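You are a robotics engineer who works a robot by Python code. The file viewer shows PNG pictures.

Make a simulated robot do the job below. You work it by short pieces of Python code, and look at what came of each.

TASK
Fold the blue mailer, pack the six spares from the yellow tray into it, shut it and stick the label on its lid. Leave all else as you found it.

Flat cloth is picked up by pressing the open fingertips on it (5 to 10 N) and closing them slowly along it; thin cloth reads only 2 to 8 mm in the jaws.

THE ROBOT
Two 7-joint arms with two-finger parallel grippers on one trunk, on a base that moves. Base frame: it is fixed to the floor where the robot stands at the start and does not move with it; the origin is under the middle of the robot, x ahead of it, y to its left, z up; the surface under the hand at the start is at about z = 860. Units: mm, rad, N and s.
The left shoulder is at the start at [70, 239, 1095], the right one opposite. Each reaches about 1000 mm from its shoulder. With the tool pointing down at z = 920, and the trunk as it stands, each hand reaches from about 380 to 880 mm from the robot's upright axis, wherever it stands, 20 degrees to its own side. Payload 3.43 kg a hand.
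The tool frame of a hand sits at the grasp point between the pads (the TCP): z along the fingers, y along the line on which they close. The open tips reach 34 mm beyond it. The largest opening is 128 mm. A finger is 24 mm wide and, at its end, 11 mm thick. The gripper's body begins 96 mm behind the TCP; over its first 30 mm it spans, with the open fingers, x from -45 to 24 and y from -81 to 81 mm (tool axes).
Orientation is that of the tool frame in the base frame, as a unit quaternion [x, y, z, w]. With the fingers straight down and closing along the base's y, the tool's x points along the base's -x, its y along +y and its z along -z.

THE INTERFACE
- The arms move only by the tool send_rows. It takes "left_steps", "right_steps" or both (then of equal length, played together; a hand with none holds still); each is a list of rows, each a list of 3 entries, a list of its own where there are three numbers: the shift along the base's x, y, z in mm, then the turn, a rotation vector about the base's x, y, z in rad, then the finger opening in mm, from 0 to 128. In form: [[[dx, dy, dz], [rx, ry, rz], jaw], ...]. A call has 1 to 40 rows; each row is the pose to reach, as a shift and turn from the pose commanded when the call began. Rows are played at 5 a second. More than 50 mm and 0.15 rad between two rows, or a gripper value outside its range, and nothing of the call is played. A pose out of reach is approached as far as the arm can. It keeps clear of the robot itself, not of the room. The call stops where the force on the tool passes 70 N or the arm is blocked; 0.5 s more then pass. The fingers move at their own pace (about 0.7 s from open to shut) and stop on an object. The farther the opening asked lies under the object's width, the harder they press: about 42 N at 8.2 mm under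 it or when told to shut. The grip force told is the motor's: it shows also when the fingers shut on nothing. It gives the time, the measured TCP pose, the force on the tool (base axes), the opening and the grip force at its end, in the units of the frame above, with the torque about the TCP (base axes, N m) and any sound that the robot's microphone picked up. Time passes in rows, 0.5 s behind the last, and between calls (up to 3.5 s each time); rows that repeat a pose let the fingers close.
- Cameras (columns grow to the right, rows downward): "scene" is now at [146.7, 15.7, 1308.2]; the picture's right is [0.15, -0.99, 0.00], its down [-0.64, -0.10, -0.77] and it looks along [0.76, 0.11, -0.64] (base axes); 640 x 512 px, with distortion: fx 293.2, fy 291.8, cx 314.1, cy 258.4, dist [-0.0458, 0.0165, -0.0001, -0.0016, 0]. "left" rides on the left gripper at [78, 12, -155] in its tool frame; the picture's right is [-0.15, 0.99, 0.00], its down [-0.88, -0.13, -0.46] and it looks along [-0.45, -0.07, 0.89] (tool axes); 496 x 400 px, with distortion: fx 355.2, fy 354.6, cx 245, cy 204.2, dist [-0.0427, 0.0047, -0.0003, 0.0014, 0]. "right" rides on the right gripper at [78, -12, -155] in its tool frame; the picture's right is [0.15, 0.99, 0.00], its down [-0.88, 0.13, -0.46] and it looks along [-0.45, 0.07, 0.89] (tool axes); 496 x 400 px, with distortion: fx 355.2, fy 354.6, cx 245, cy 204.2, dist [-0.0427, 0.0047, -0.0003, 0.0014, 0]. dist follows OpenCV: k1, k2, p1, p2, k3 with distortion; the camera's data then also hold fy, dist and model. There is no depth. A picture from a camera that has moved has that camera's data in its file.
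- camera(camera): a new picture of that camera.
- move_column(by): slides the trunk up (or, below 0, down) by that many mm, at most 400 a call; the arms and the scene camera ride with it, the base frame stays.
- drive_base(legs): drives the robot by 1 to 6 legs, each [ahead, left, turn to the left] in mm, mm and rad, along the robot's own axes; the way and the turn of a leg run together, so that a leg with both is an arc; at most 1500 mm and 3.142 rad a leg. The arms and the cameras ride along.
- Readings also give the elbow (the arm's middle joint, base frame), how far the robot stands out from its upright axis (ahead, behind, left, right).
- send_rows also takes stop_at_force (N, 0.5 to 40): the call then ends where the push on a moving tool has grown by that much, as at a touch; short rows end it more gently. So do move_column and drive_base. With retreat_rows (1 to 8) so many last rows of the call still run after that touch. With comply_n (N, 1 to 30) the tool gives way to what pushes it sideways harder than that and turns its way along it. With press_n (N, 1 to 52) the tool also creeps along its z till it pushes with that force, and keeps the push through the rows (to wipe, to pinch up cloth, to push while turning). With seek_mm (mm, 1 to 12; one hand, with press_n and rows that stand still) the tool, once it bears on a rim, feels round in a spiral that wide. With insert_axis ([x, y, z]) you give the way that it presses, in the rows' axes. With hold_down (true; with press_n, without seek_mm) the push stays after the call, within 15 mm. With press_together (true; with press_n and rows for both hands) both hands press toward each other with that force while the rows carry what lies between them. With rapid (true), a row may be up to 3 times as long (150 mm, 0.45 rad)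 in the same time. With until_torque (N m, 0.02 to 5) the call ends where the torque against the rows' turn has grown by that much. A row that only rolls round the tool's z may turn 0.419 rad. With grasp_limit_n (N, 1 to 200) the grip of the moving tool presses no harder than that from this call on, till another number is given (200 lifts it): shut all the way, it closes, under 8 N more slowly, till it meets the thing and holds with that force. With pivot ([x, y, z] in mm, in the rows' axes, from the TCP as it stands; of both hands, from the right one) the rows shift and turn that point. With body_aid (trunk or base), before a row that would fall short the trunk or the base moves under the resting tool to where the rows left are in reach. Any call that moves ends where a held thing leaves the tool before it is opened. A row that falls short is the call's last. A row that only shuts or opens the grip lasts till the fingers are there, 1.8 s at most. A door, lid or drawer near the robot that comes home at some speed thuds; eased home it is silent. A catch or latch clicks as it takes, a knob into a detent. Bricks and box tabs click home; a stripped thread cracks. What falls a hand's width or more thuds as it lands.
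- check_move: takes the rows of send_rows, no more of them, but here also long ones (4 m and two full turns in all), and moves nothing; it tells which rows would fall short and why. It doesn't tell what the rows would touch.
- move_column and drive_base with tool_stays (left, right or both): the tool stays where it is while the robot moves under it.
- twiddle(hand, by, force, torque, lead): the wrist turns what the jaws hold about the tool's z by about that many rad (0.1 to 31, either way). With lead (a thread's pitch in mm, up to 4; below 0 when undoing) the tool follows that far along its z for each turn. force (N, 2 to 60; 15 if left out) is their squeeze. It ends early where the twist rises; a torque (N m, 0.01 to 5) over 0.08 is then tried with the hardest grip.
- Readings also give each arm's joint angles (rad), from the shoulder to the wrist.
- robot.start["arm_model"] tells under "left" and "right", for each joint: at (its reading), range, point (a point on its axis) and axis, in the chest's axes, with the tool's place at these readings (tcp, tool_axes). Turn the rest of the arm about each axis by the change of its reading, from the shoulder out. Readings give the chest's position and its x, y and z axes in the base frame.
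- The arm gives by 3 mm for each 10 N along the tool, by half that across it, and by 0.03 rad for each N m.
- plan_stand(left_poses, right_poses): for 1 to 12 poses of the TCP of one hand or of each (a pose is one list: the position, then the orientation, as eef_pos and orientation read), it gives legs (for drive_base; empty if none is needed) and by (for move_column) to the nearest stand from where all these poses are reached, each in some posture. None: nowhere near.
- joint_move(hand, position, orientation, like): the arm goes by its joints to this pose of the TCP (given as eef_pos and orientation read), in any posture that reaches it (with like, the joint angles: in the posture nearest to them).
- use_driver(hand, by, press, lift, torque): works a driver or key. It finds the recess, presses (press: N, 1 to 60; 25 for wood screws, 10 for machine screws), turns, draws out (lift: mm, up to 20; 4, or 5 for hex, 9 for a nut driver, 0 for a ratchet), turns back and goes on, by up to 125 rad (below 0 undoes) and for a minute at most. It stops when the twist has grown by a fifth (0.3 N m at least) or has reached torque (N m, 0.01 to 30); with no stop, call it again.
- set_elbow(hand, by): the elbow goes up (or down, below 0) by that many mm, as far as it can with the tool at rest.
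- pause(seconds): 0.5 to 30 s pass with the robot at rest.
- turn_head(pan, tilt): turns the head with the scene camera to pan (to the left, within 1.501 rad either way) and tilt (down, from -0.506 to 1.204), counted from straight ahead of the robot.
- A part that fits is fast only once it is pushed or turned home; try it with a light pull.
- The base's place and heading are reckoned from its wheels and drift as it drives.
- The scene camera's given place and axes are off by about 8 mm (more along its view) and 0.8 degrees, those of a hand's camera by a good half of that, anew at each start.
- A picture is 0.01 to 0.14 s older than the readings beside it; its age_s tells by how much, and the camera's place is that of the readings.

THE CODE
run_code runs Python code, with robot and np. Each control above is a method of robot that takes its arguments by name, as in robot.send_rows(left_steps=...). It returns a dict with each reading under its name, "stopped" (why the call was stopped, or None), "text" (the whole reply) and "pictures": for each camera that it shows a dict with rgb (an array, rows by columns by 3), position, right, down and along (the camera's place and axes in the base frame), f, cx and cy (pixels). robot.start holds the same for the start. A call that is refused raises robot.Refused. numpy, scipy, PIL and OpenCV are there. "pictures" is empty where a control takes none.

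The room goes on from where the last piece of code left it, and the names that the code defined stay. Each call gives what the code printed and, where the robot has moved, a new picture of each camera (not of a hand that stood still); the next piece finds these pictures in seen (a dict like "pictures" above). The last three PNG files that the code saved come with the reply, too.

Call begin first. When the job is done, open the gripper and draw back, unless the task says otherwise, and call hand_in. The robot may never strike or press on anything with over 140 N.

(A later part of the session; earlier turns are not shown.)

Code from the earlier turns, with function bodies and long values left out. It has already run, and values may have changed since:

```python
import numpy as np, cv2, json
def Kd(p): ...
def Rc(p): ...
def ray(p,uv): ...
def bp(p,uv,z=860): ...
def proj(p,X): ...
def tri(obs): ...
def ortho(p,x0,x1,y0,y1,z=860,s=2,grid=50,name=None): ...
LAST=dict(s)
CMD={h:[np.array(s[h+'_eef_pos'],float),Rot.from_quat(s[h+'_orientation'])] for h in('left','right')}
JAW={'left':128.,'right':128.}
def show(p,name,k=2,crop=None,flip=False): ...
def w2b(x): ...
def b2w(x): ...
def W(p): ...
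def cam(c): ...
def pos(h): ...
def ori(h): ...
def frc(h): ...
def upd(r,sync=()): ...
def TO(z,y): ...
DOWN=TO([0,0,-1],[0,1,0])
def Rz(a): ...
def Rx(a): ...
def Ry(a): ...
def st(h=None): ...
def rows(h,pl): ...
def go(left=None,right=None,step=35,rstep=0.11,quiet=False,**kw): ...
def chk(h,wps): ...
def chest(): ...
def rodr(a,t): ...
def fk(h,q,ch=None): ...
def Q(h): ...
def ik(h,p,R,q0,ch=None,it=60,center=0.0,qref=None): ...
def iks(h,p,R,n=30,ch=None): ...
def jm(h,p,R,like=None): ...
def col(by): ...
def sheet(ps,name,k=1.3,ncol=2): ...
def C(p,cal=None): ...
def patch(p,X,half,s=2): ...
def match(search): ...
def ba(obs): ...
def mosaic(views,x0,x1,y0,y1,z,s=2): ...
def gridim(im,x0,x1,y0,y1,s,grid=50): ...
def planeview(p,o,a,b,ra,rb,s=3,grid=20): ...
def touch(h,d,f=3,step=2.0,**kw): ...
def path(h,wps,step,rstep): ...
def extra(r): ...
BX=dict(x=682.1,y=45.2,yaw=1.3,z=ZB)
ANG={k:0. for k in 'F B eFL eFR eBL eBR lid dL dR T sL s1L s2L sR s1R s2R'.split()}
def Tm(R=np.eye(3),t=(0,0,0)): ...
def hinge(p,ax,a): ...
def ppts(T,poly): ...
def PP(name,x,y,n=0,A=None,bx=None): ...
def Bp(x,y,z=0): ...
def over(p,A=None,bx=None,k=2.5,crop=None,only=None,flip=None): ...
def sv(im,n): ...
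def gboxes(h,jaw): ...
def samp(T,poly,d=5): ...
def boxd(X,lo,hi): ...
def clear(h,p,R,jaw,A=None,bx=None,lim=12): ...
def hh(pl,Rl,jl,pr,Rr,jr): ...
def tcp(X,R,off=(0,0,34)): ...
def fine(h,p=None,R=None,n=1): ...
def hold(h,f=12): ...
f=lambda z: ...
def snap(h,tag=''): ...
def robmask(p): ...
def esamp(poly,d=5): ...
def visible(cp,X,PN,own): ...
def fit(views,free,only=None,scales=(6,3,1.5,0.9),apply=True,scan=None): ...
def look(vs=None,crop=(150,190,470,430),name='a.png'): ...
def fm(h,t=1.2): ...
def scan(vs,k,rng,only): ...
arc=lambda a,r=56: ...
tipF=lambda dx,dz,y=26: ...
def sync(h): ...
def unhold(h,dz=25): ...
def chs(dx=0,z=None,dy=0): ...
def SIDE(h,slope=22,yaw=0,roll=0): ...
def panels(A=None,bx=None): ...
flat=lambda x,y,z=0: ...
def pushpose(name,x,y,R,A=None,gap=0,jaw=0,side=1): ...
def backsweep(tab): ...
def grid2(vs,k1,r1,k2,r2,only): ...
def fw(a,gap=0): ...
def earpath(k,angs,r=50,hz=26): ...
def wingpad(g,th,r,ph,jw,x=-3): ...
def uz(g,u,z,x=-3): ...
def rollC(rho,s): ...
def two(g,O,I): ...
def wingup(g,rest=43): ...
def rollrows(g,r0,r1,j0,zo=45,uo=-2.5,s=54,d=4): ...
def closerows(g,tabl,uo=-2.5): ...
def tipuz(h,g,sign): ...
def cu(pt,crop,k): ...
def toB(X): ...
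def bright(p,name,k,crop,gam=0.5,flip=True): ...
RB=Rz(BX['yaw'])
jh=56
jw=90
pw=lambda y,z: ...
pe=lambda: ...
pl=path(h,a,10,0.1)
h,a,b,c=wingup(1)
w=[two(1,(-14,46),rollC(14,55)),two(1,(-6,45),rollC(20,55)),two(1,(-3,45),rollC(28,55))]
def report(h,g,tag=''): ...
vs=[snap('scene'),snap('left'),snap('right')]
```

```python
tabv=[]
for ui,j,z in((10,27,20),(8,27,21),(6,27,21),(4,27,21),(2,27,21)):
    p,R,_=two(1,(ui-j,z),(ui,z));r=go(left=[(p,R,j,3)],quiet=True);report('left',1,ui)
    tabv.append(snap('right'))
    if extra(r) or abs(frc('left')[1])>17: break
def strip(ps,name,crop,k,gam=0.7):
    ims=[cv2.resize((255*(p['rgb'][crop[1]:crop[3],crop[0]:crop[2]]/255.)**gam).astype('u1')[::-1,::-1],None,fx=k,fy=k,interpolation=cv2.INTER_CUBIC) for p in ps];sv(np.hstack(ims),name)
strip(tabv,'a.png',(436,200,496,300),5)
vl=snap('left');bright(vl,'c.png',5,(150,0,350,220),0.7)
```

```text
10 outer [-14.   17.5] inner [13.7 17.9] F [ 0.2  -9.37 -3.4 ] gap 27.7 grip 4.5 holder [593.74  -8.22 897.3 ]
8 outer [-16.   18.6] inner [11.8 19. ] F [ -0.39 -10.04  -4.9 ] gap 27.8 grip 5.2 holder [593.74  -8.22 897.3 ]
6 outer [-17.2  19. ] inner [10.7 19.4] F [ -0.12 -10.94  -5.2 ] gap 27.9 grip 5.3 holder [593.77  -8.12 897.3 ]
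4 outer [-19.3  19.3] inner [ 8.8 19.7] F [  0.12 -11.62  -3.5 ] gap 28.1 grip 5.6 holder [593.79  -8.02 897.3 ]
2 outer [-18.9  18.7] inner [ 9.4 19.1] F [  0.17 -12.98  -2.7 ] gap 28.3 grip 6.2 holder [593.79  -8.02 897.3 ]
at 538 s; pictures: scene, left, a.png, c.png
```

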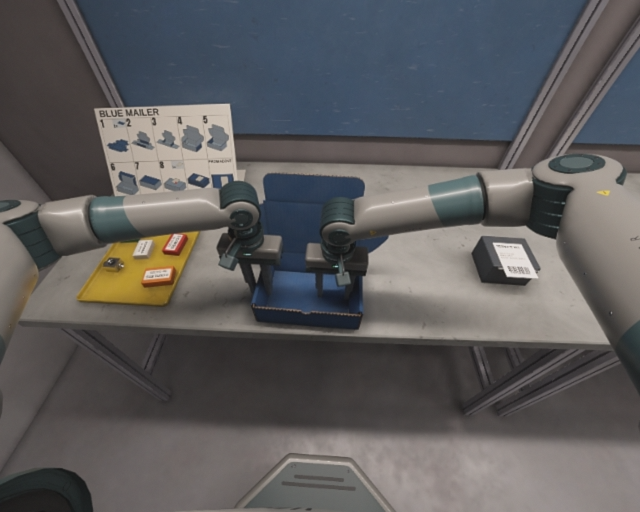

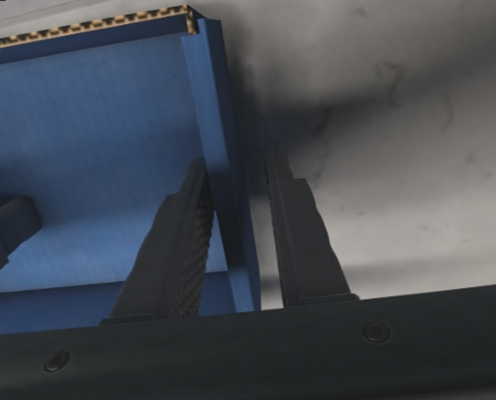

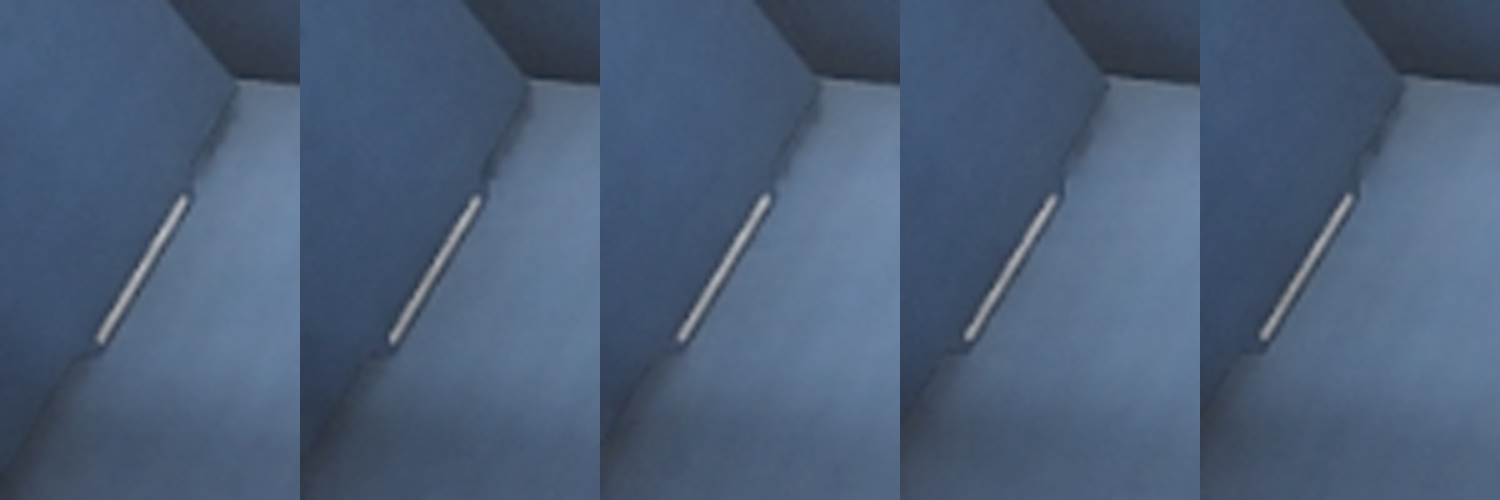

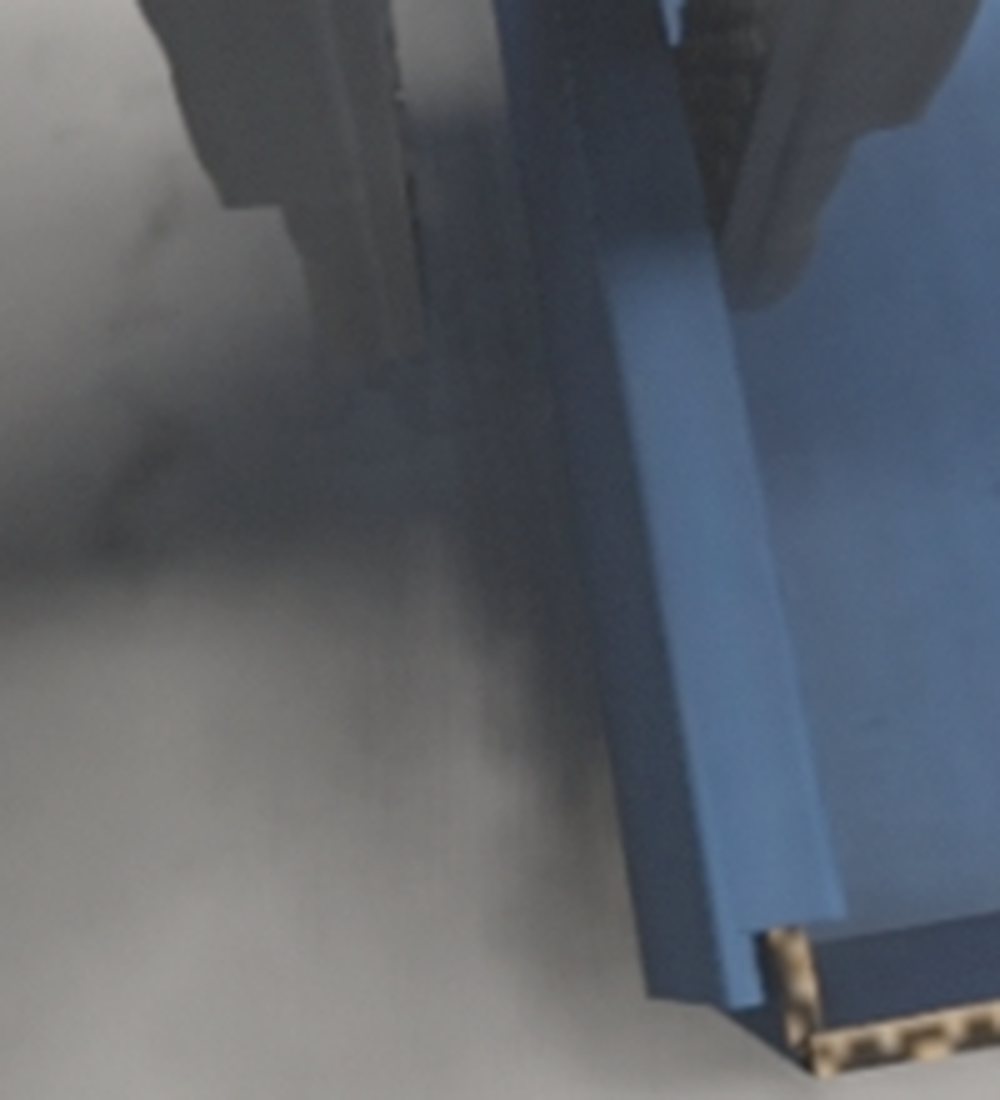

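```python
import inspect
st()
print(BX,ANG)
a=snap('right');b=snap('left');c=snap('scene')
bright(a,'a.png',2,None,0.8);bright(b,'b.png',2,None,0.8);bright(c,'c.png',2,None,0.8)
```

```text
left p [583.94 170.82 916.3 ] z [-0.   -0.01 -1.  ] y [ 0.03  1.   -0.01] F [  0.17 -12.98  -2.7 ] gap 28.3 grip 6.2 t 537.8
right p [593.79  -8.02 897.3 ] z [ 0.08  0.   -1.  ] y [0.02 1.   0.  ] F [-1.07  2.98 26.8 ] gap 55.7 grip 0.0 t 537.8
{'x': np.float64(583.5750000000002), 'y': np.float64(45.300000000000004), 'yaw': np.float64(-1.2350000000000003), 'z': 863.4, 'pitch': np.float64(0.0), 'roll': np.float64(0.0)} {'F': 86, 'B': 86.5, 'eFL': 86, 'eFR': 88.0, 'eBL': 85, 'eBR': 88.0, 'lid': 0, 'dL': 0, 'dR': 0.0, 'T': 0, 'sL': 89.5, 's1L': 44, 's2L': 44, 'sR': 90, 's1R': 90, 's2R': 90}
at 538 s; pictures: a.png, b.png, c.png
```

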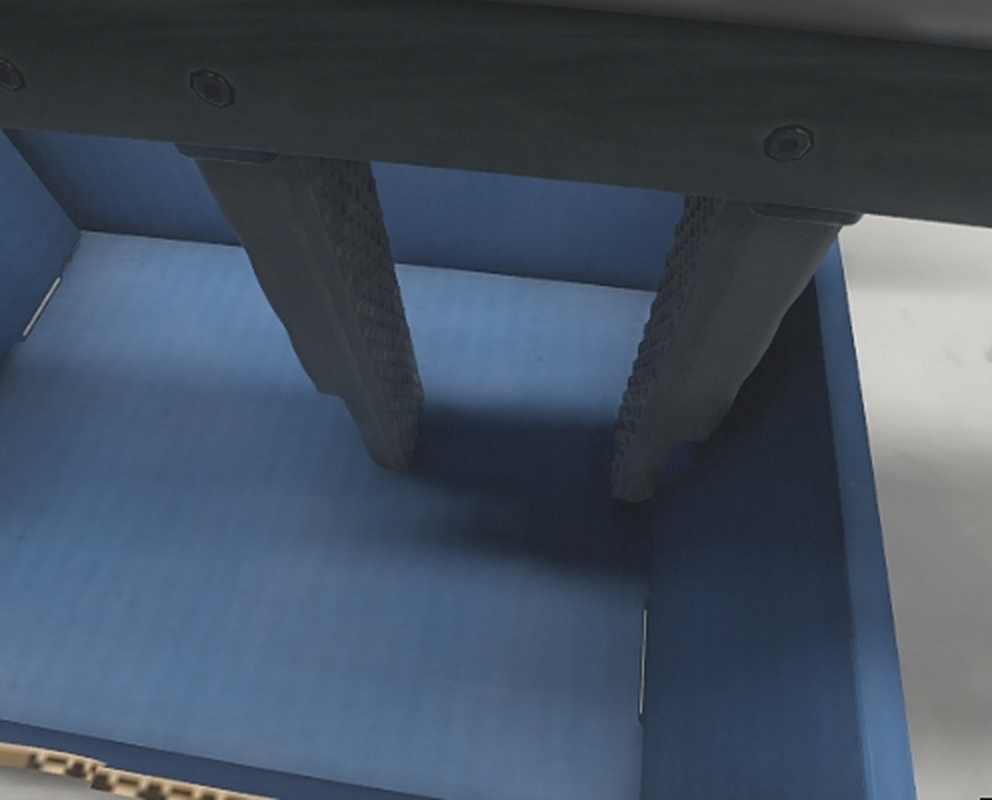

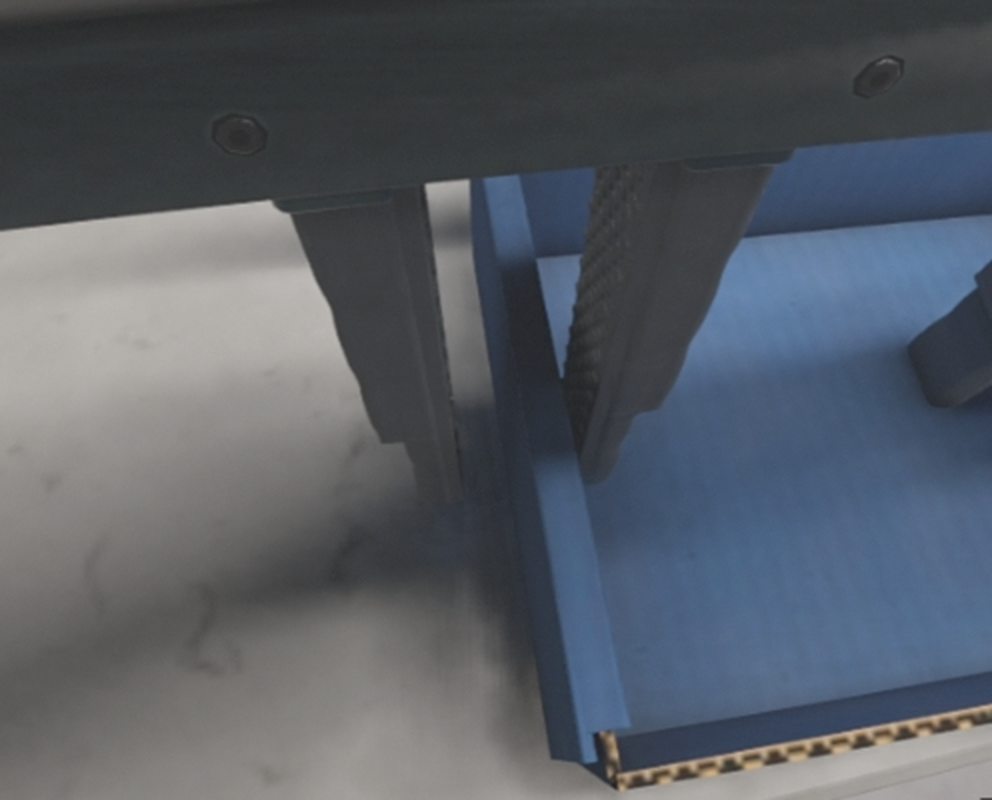

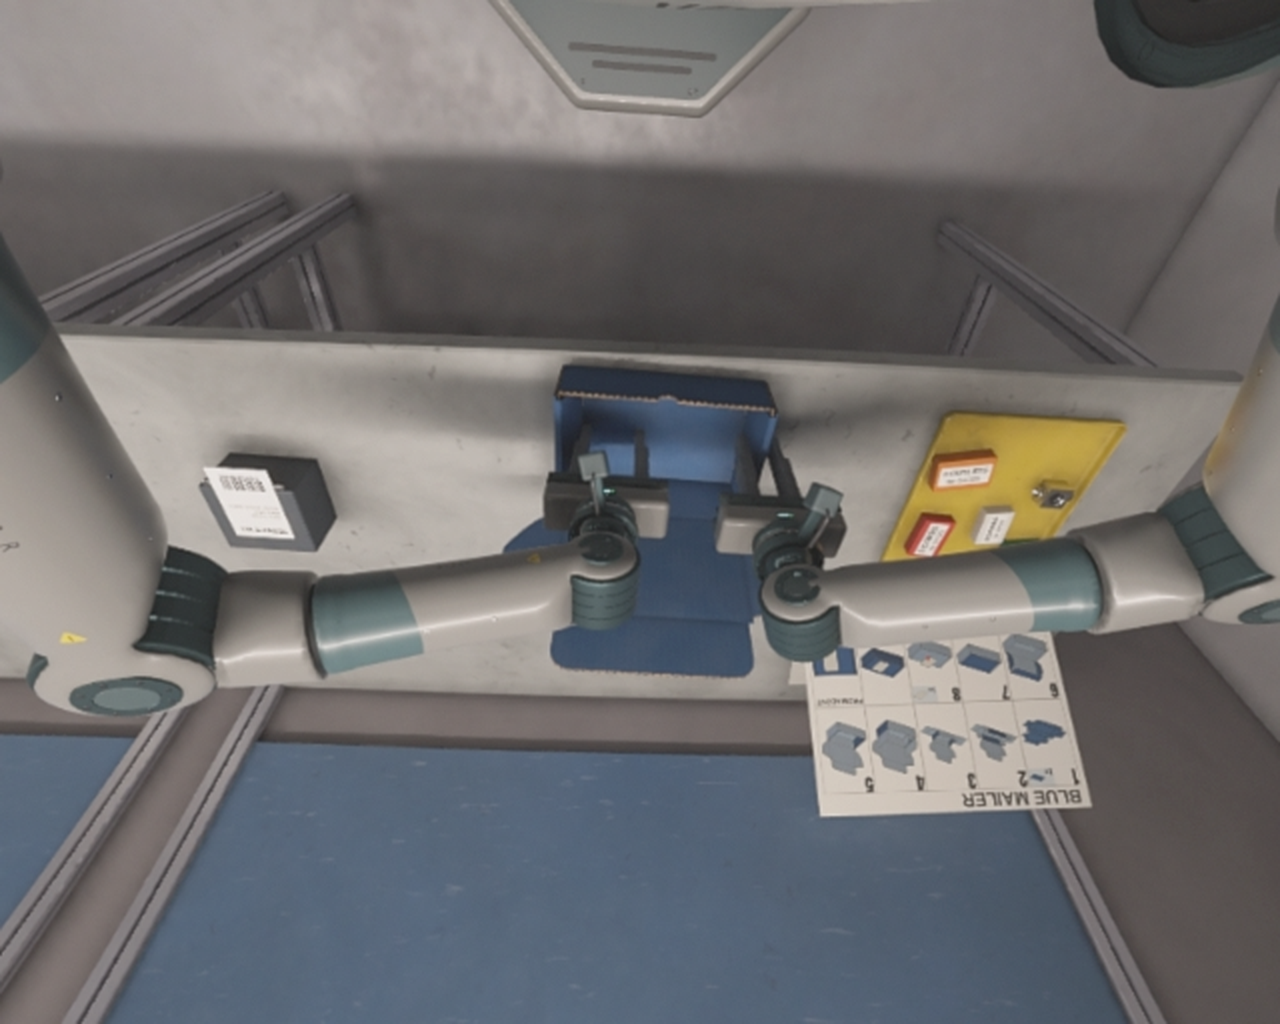

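```python
S0=[snap('right')]
def cen(g,u,z,j,n=2,tilt=0):
    R=RB*Rx(g*tilt)*DOWN
    return (tcp(uz(g,u,z),R),R,j,n)
print(CMD['left'][0],cen(1,-11.5,21,27)[0])
go(left=[cen(1,2-j/2,21,j,2) for j in (23,19,15)],quiet=True);report('left',1,'a');S0.append(snap('right'))
go(left=[cen(1,-3,20.5,11,2),cen(1,0,20,7,2),cen(1,1.5,19.5,3,3)],quiet=True);report('left',1,'b');S0.append(snap('right'))
r=robot.pause(seconds=1.5);upd(r);print(extra(r));report('left',1,'c');S0.append(snap('right'))
strip(S0,'a.png',(436,200,496,300),5)
bright(snap('left'),'b.png',2,None,0.7)
```

```text
[583.42 177.13 918.4 ] [583.42 177.13 918.4 ]
a outer [-11.4  18.4] inner [ 3.8 18.6] F [-2.12 -5.23 -0.2 ] gap 15.2 grip 3.1 holder [593.68  -7.68 897.3 ]
b outer [-7.7 20.3] inner [ 0.6 20.3] F [-1.43  8.24  5.  ] gap 8.3 grip 28.0 holder [593.68  -7.68 897.3 ]
[]
c outer [-7.6 20.3] inner [ 0.7 20.3] F [-2.63 10.32  5.  ] gap 8.3 grip 28.4 holder [593.68  -7.68 897.3 ]
at 542 s; pictures: scene, left, a.png, b.png
```

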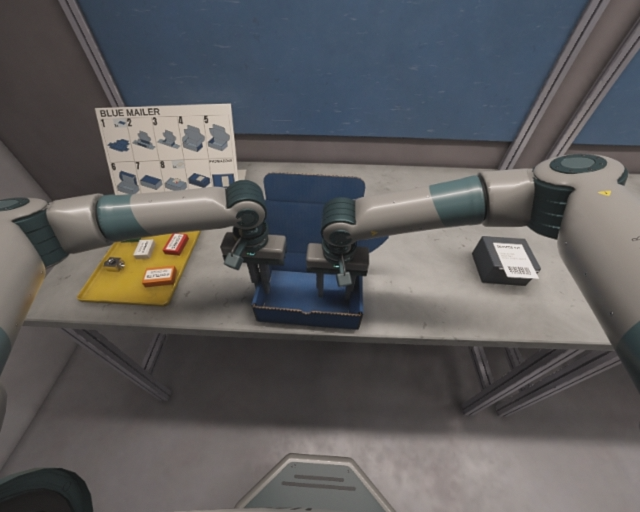

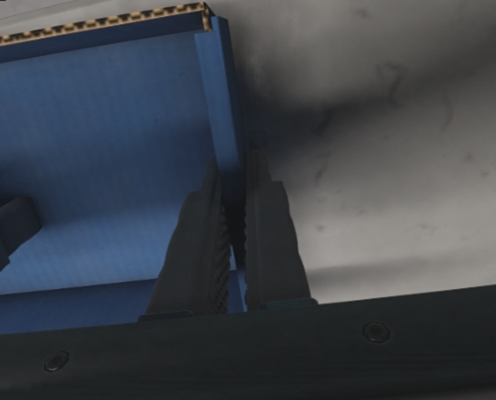

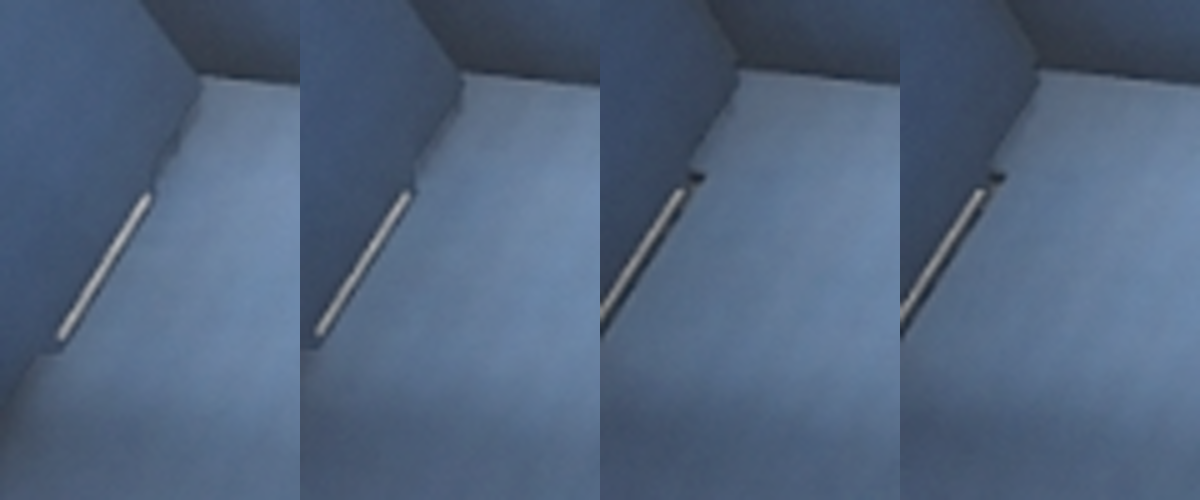

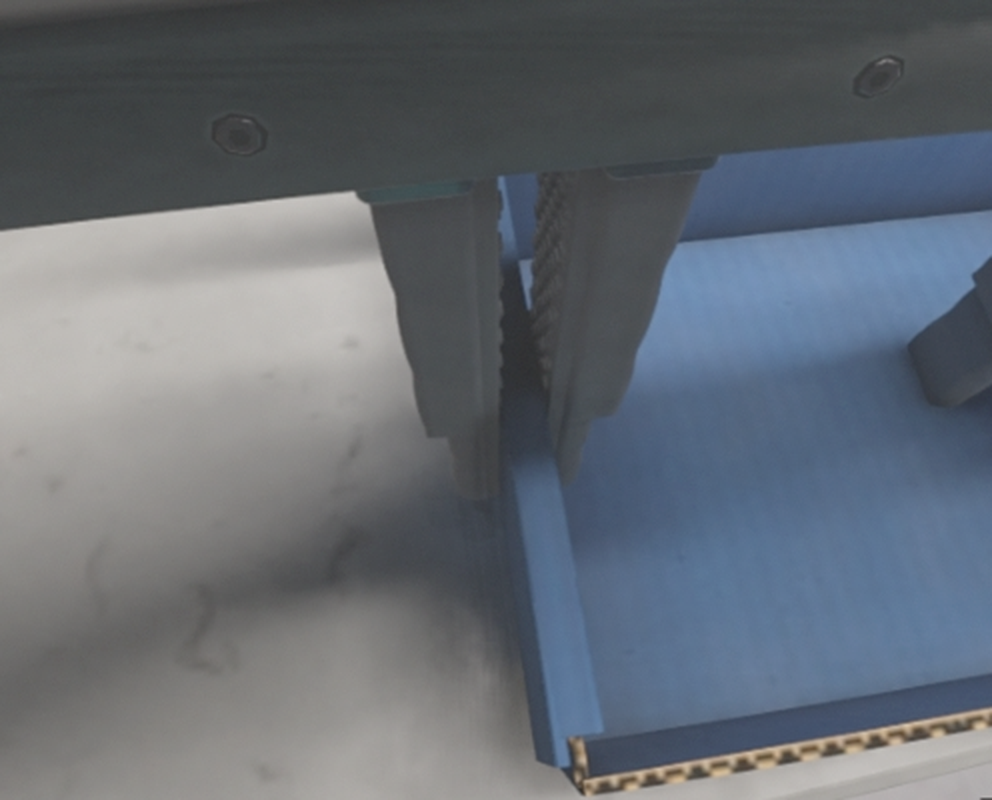

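```python
S0=[snap('right')]
go(left=[cen(1,-3.5,19.5,3,3)],quiet=True);report('left',1,'a');S0.append(snap('right'))
go(left=[cen(1,-3.5,19.5,8,4)],quiet=True);report('left',1,'b');S0.append(snap('right'))
go(left=[cen(1,-3.5,19.5,12,4)],quiet=True);report('left',1,'c');S0.append(snap('right'))
go(left=[cen(1,-3.5,19.5,17,4)],quiet=True);report('left',1,'d');S0.append(snap('right'))
strip(S0,'a.png',(446,210,496,300),5)
bright(S0[-1],'b.png',2,None,0.7)
```

```text
a outer [-7.7 20.3] inner [ 0.6 20.3] F [-1.14  1.55  4.4 ] gap 8.3 grip 28.2 holder [593.75  -7.8  897.3 ]
b outer [-7.7 20.3] inner [ 0.6 20.3] F [-0.75 -1.25  1.2 ] gap 8.3 grip 28.0 holder [593.75  -7.8  897.3 ]
c outer [-9.1 20.6] inner [ 2.5 20.6] F [ 0.39 -0.1  -0.4 ] gap 11.6 grip 0.1 holder [593.75  -7.8  897.3 ]
d outer [-12.3  19.5] inner [ 4.3 19.3] F [ 0.39 -0.1  -0.1 ] gap 16.6 grip 0.0 holder [593.75  -7.8  897.3 ]
at 547 s; pictures: scene, left, a.png, b.png
```

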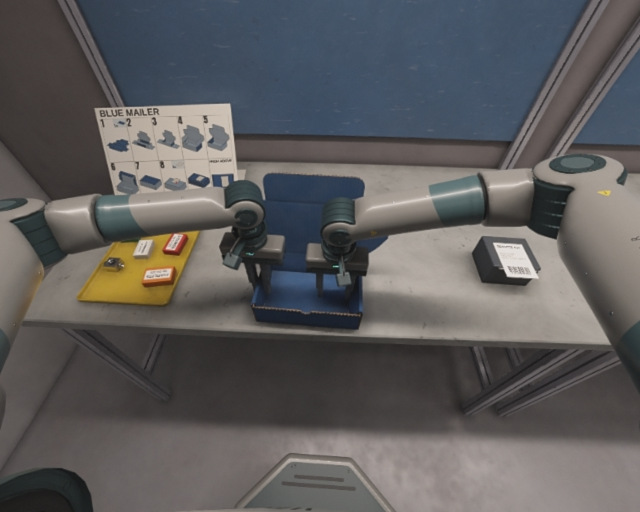

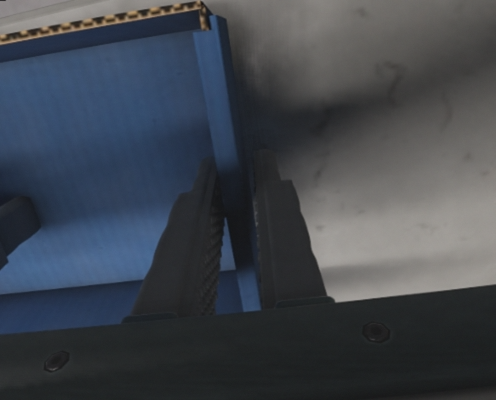

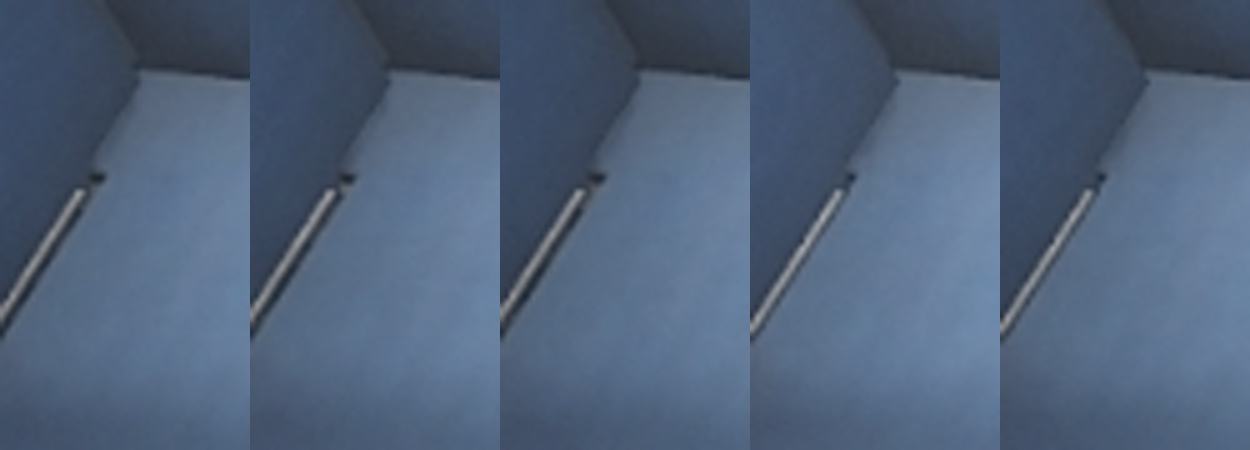

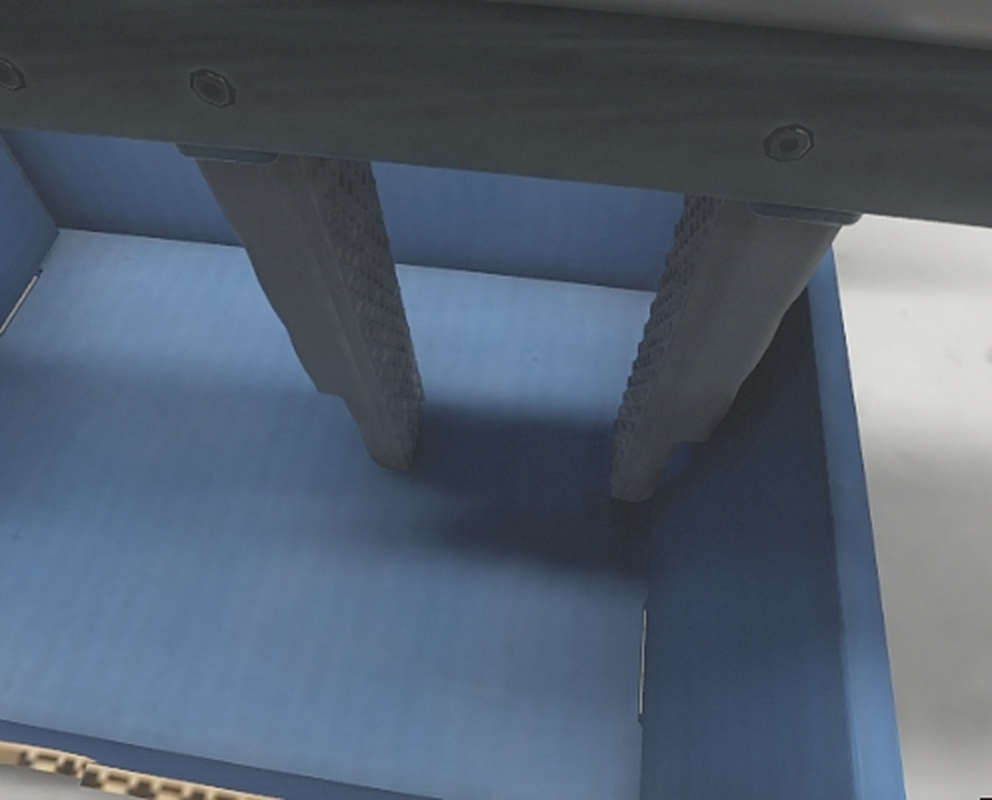

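```python
print(LAST.keys())
go(left=[cen(1,-3.5,19.5,40,4)],quiet=True);report('left',1,'d')
S0=[snap('right')]
r=robot.pause(seconds=20);upd(r);print(r['text'])
S0.append(snap('right'))
r=robot.pause(seconds=30);upd(r);print(extra(r))
S0.append(snap('right'))
strip(S0,'a.png',(446,210,496,300),7)
bright(snap('left'),'b.png',2,None,0.7)
```

```text
dict_keys(['stopped', 'text', 'time', 'left_eef_pos', 'left_orientation', 'left_wrist_force', 'left_wrist_torque', 'left_finger_gap', 'left_grip_force', 'left_joint angles', 'left_elbow', 'right_eef_pos', 'right_orientation', 'right_wrist_force', 'right_wrist_torque', 'right_finger_gap', 'right_grip_force', 'right_joint angles', 'right_elbow', 'trunk travel left (down, up)', 'robot x, y, heading', 'stands out', 'chest position', 'chest axes', 'head pan, tilt', 'pictures', 'arm_model', "left joints allow a turn about the tool's z of", 'left hand out of reach, approached as far as the arm can', 'taken', "right joints allow a turn about the tool's z of", 'right hand out of reach, approached as far as the arm can', 'stopped in row 13 (right hand)', 'left_mean force', 'right_mean force', 'stopped in row 16 (left hand)', 'stopped in row 11 (right hand)', 'right_still pressing with', 'stopped in row 3 (left hand)', 'stopped in row 13 (left hand)', 'stopped in row 7 (left hand)', 'stopped in row 5 (left hand)', 'stopped in row 10 (left hand)', 'stopped in row 4 (right hand)', 'left_still pressing with', 'stopped in row 9 (right hand)', 'stopped in row 11 (left hand)', 'stopped in row 14 (left hand)'])
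d outer [-23.6  19.5] inner [16.3 19.3] F [ 0.06  0.61 -0.7 ] gap 39.9 grip 0.0 holder [593.75  -7.8  897.3 ]
time: 567.8
left_eef_pos: [520.1, 313.3, 916.8]
left_orientation: [-0.118, 0.993, 0.002, -0.003]
left_wrist_force: [0.0, 0.7, 0.5]
left_mean force: [0.0, -0.05, 0.02]
left_wrist_torque: [0.02, 0.02, -0.03]
left_finger_gap: 39.9
left_grip_force: 0.0
left_joint angles: [1.251, 0.654, -1.538, 1.908, 1.279, -1.508, 1.232]
left_elbow: [310.2, 576.6, 1189.5]
right_eef_pos: [575.9, 145.0, 897.3]
right_orientation: [-0.118, 0.992, 0.006, 0.042]
right_wrist_force: [-0.5, 1.2, 27.9]
right_mean force: [-0.88, 1.56, 27.77]
right_still pressing with: 28
right_wrist_torque: [-0.31, 0.18, -0.01]
right_finger_gap: 55.6
right_grip_force: 0.0
right_joint angles: [1.463, 0.279, -1.885, 1.763, -1.838, 1.253, -1.559]
right_elbow: [592.7, -183.3, 1246.6]
trunk travel left (down, up): [-780.0, 160.0]
robot x, y, heading: [39.4, 10.9, 0.263]
stands out: [596.0, 299.0, 544.0, 396.0]
chest position: [38.6, 11.3, 1297.8]
chest axes: [[0.9653, 0.261, -0.0022], [-0.261, 0.9653, -0.001], [0.0018, 0.0015, 1.0]]
head pan, tilt: [0.049, 0.848]
[]
at 598 s; pictures: scene, left, a.png, b.png
```

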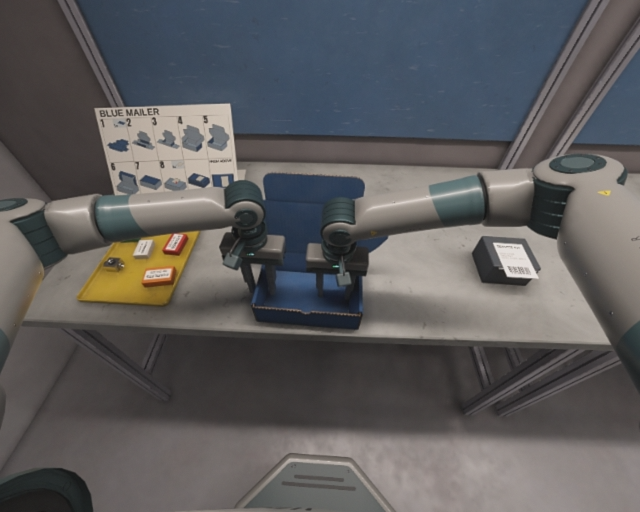

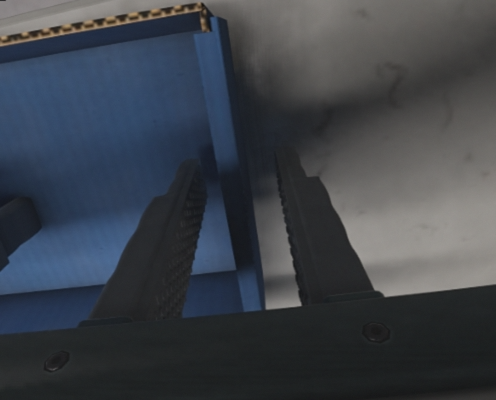

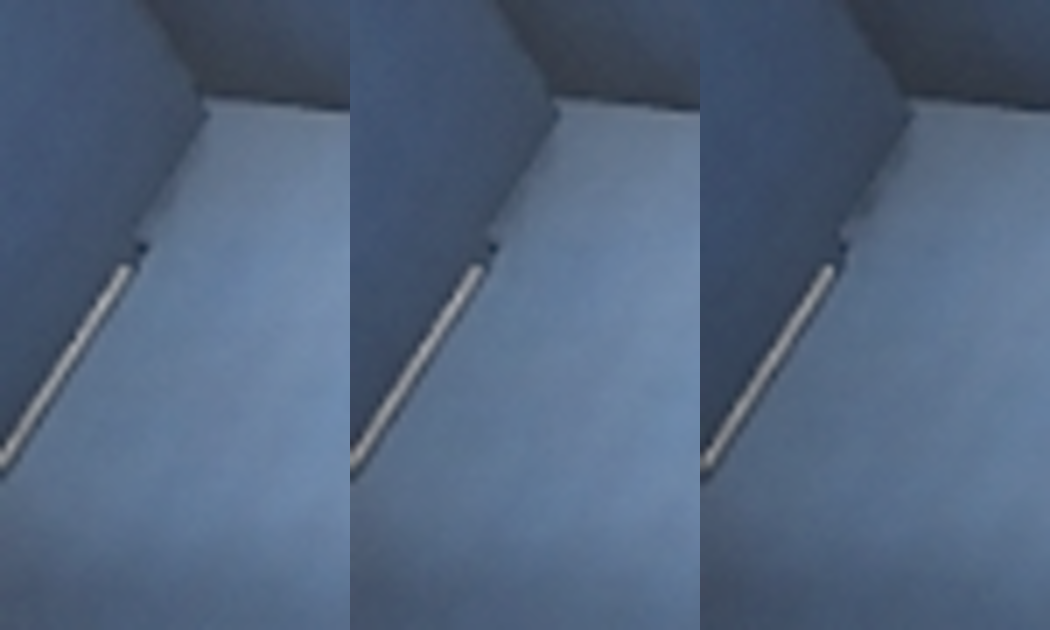

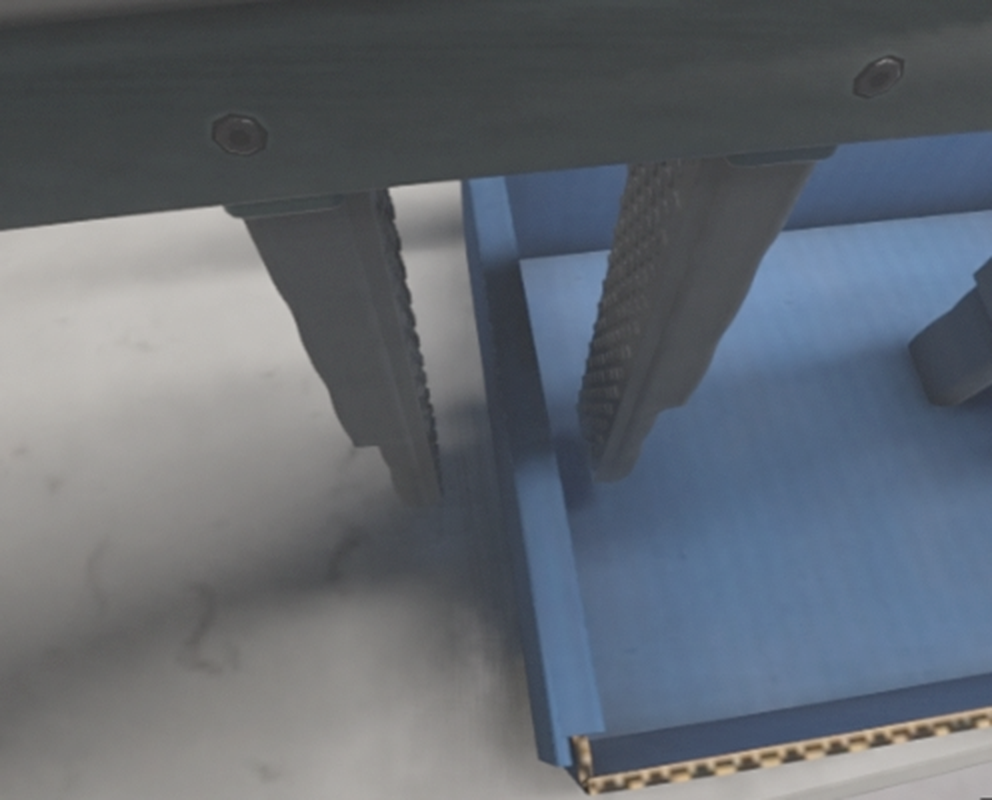

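```python
ps=[snap('right') for i in range(6)]
avg=dict(ps[0]);avg['rgb']=np.mean([p['rgb'].astype(float) for p in ps],0)
bright(avg,'a.png',12,(155,25,200,115),0.6)
bright(avg,'b.png',12,(446,215,496,295),0.6)
```

```text
at 598 s; pictures: a.png, b.png
```

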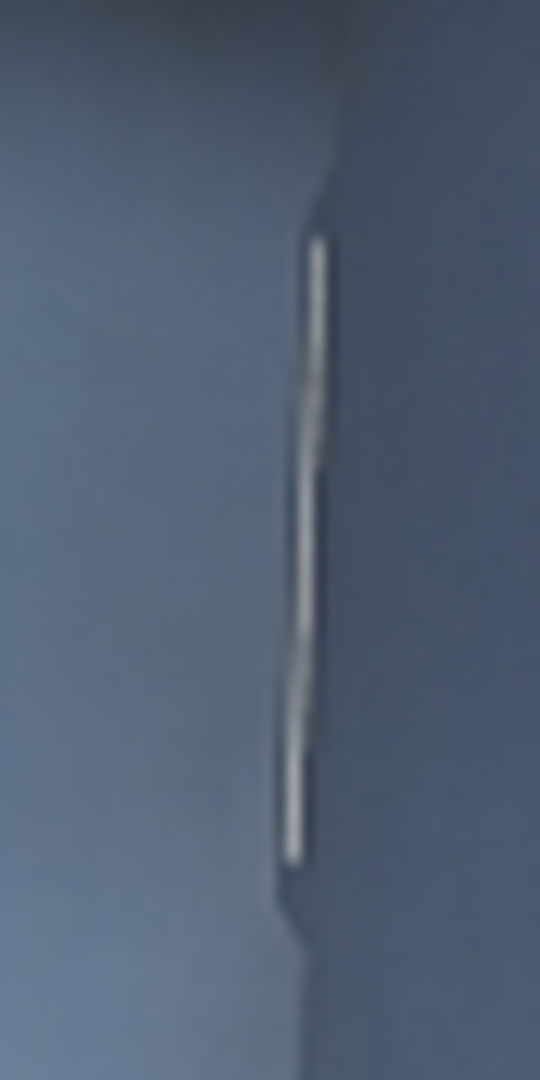

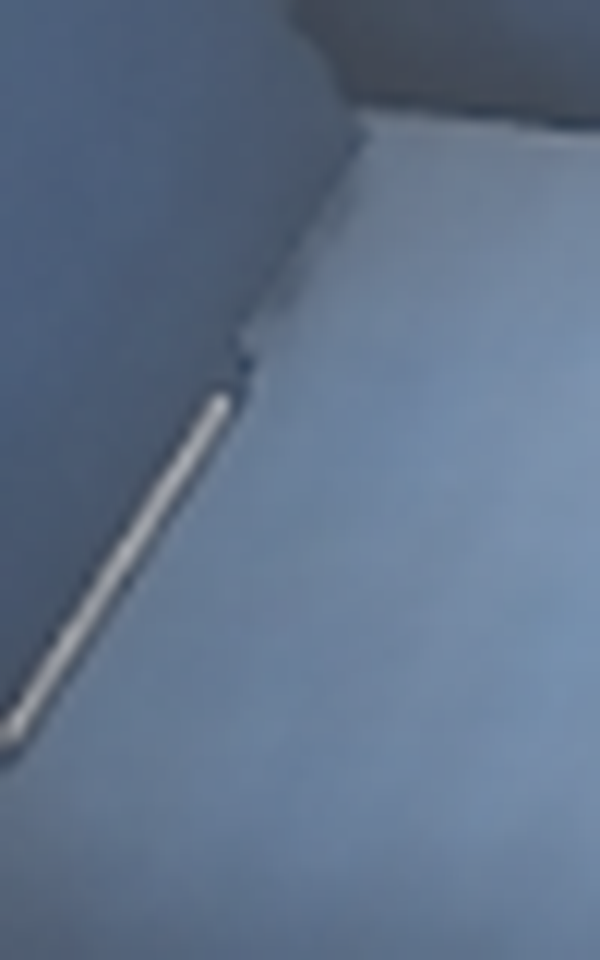

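```python
S0=[snap('right')]
go(left=[cen(1,-3.5,20,16,3),cen(1,-3.5,20,4,5)],quiet=True);report('left',1,'a');S0.append(snap('right'))
for z in (17,14,11):
    go(left=[cen(1,-3.5,z,4,4)],quiet=True);report('left',1,'z%d'%z);S0.append(snap('right'))
strip(S0,'a.png',(446,210,496,300),5)
```

```text
a outer [-7.7 18.9] inner [ 0.9 18.9] F [ 0.09 -5.1   1.1 ] gap 8.6 grip 23.1 holder [593.79  -8.02 897.3 ]
z17 outer [-7.7 18.9] inner [ 0.9 18.9] F [-1.01 -2.63  7.3 ] gap 8.6 grip 23.4 holder [593.79  -8.02 897.3 ]
z14 outer [-7.7 18.9] inner [ 0.9 18.9] F [-2.09 -1.62 13.3 ] gap 8.6 grip 23.7 holder [593.7  -8.  897.3]
z11 outer [-7.7 18.9] inner [ 0.9 18.9] F [-4.23 -0.74 21.2 ] gap 8.6 grip 22.8 holder [593.7  -8.  897.4]
at 603 s; pictures: scene, left, a.png
```

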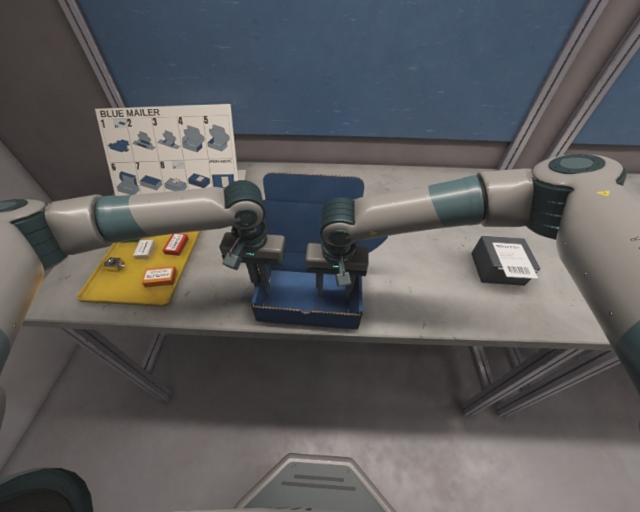

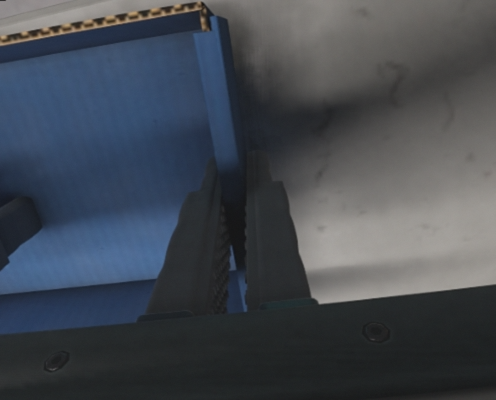

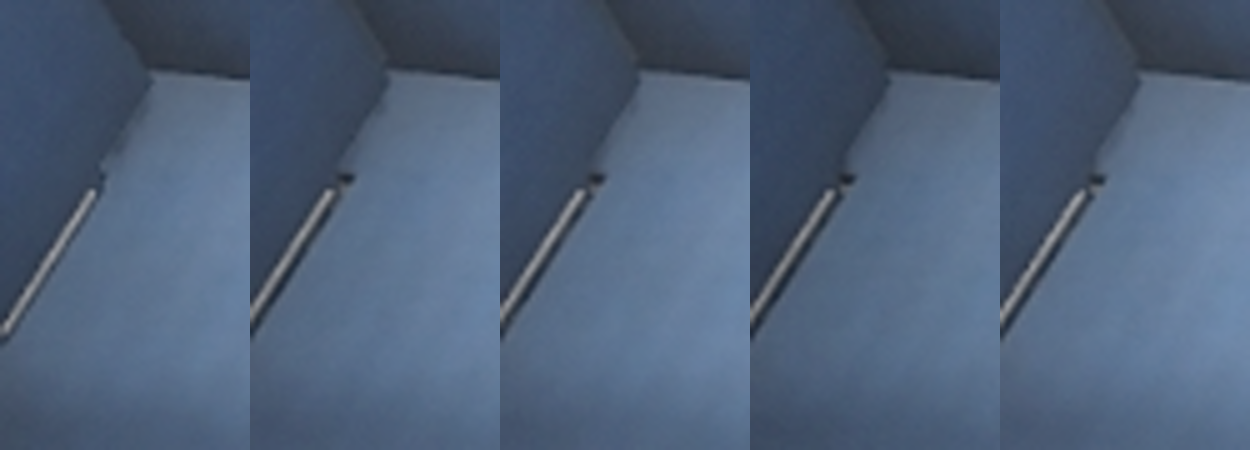

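```python
S0=[snap('right')]
go(left=[cen(1,-3.5,11,4,5)],quiet=True,grasp_limit_n=13);report('left',1,'a');S0.append(snap('right'))
for z in (8,5):
    go(left=[cen(1,-3.5,z,4,4)],quiet=True);report('left',1,'z%d'%z);S0.append(snap('right'))
strip(S0,'a.png',(446,210,496,300),6)
```

```text
a outer [-7.8 18.7] inner [ 0.8 18.7] F [-3.38 -0.24 21.3 ] gap 8.6 grip 22.9 holder [593.7  -8.  897.4]
z8 outer [-7.9 18.3] inner [ 1.  18.3] F [-6.25  2.18 26.5 ] gap 8.9 grip 24.4 holder [593.7  -8.  897.4]
  ! ['heard: click, click']
z5 outer [-7.  18.4] inner [ 1.9 18.4] F [-5.24  1.29 32.3 ] gap 8.9 grip 24.2 holder [593.58  -8.07 897.4 ]
at 606 s; pictures: scene, a.png
```

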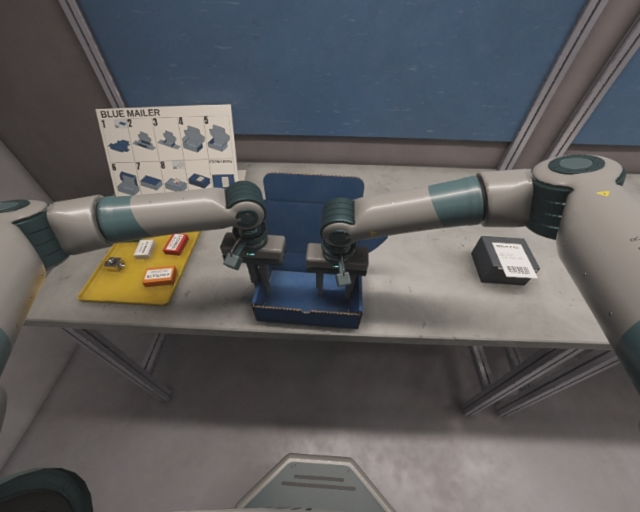

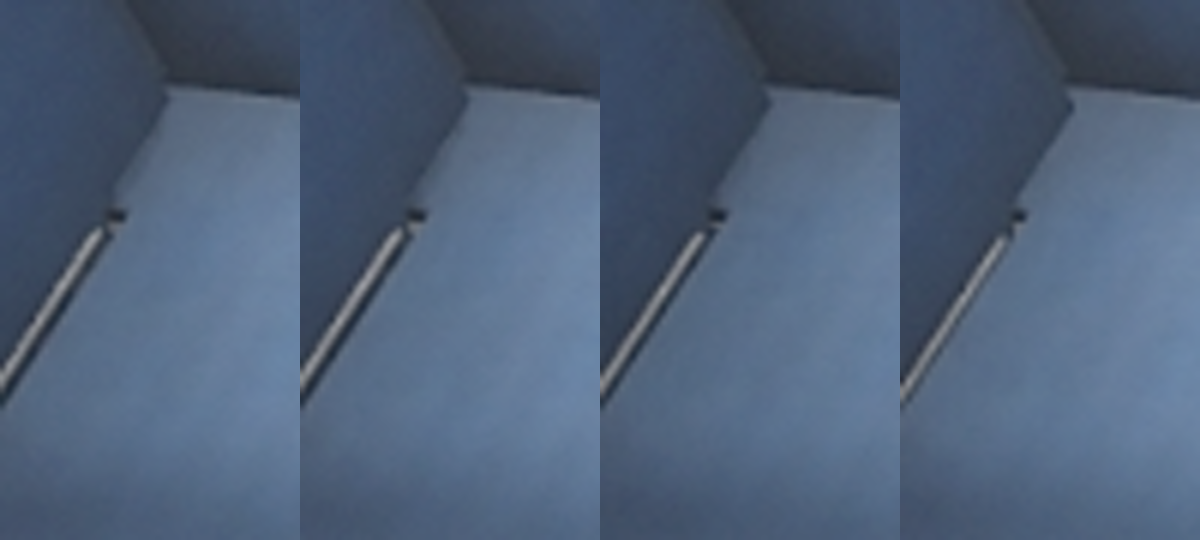

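```python
S0=[snap('right')]
go(left=[cen(1,-3.5,2,4,5)],quiet=True);report('left',1,'a');S0.append(snap('right'))
go(left=[cen(1,-3,14,4,5)],quiet=True);report('left',1,'b')
go(left=[cen(1,-3,14,16,4),cen(1,-3,16,36,3)],quiet=True,grasp_limit_n=200);report('left',1,'c');S0.append(snap('right'))
r=robot.pause(seconds=30);upd(r);print(extra(r));S0.append(snap('right'))
strip(S0,'a.png',(446,210,496,300),6)
```

```text
a outer [-7.2 17.9] inner [ 2.2 17.9] F [-8.32  2.94 35.2 ] gap 9.4 grip 25.1 holder [593.58  -8.07 897.4 ]
b outer [-6.8 17.7] inner [ 2.  17.7] F [-3.75  0.69 10.  ] gap 8.8 grip 24.0 holder [593.79  -8.02 897.3 ]
c outer [-22.   15.5] inner [14.3 15.5] F [-1.23  0.43 -0.2 ] gap 36.3 grip 0.1 holder [593.89  -8.05 897.3 ]
[]
at 641 s; pictures: scene, left, a.png
```

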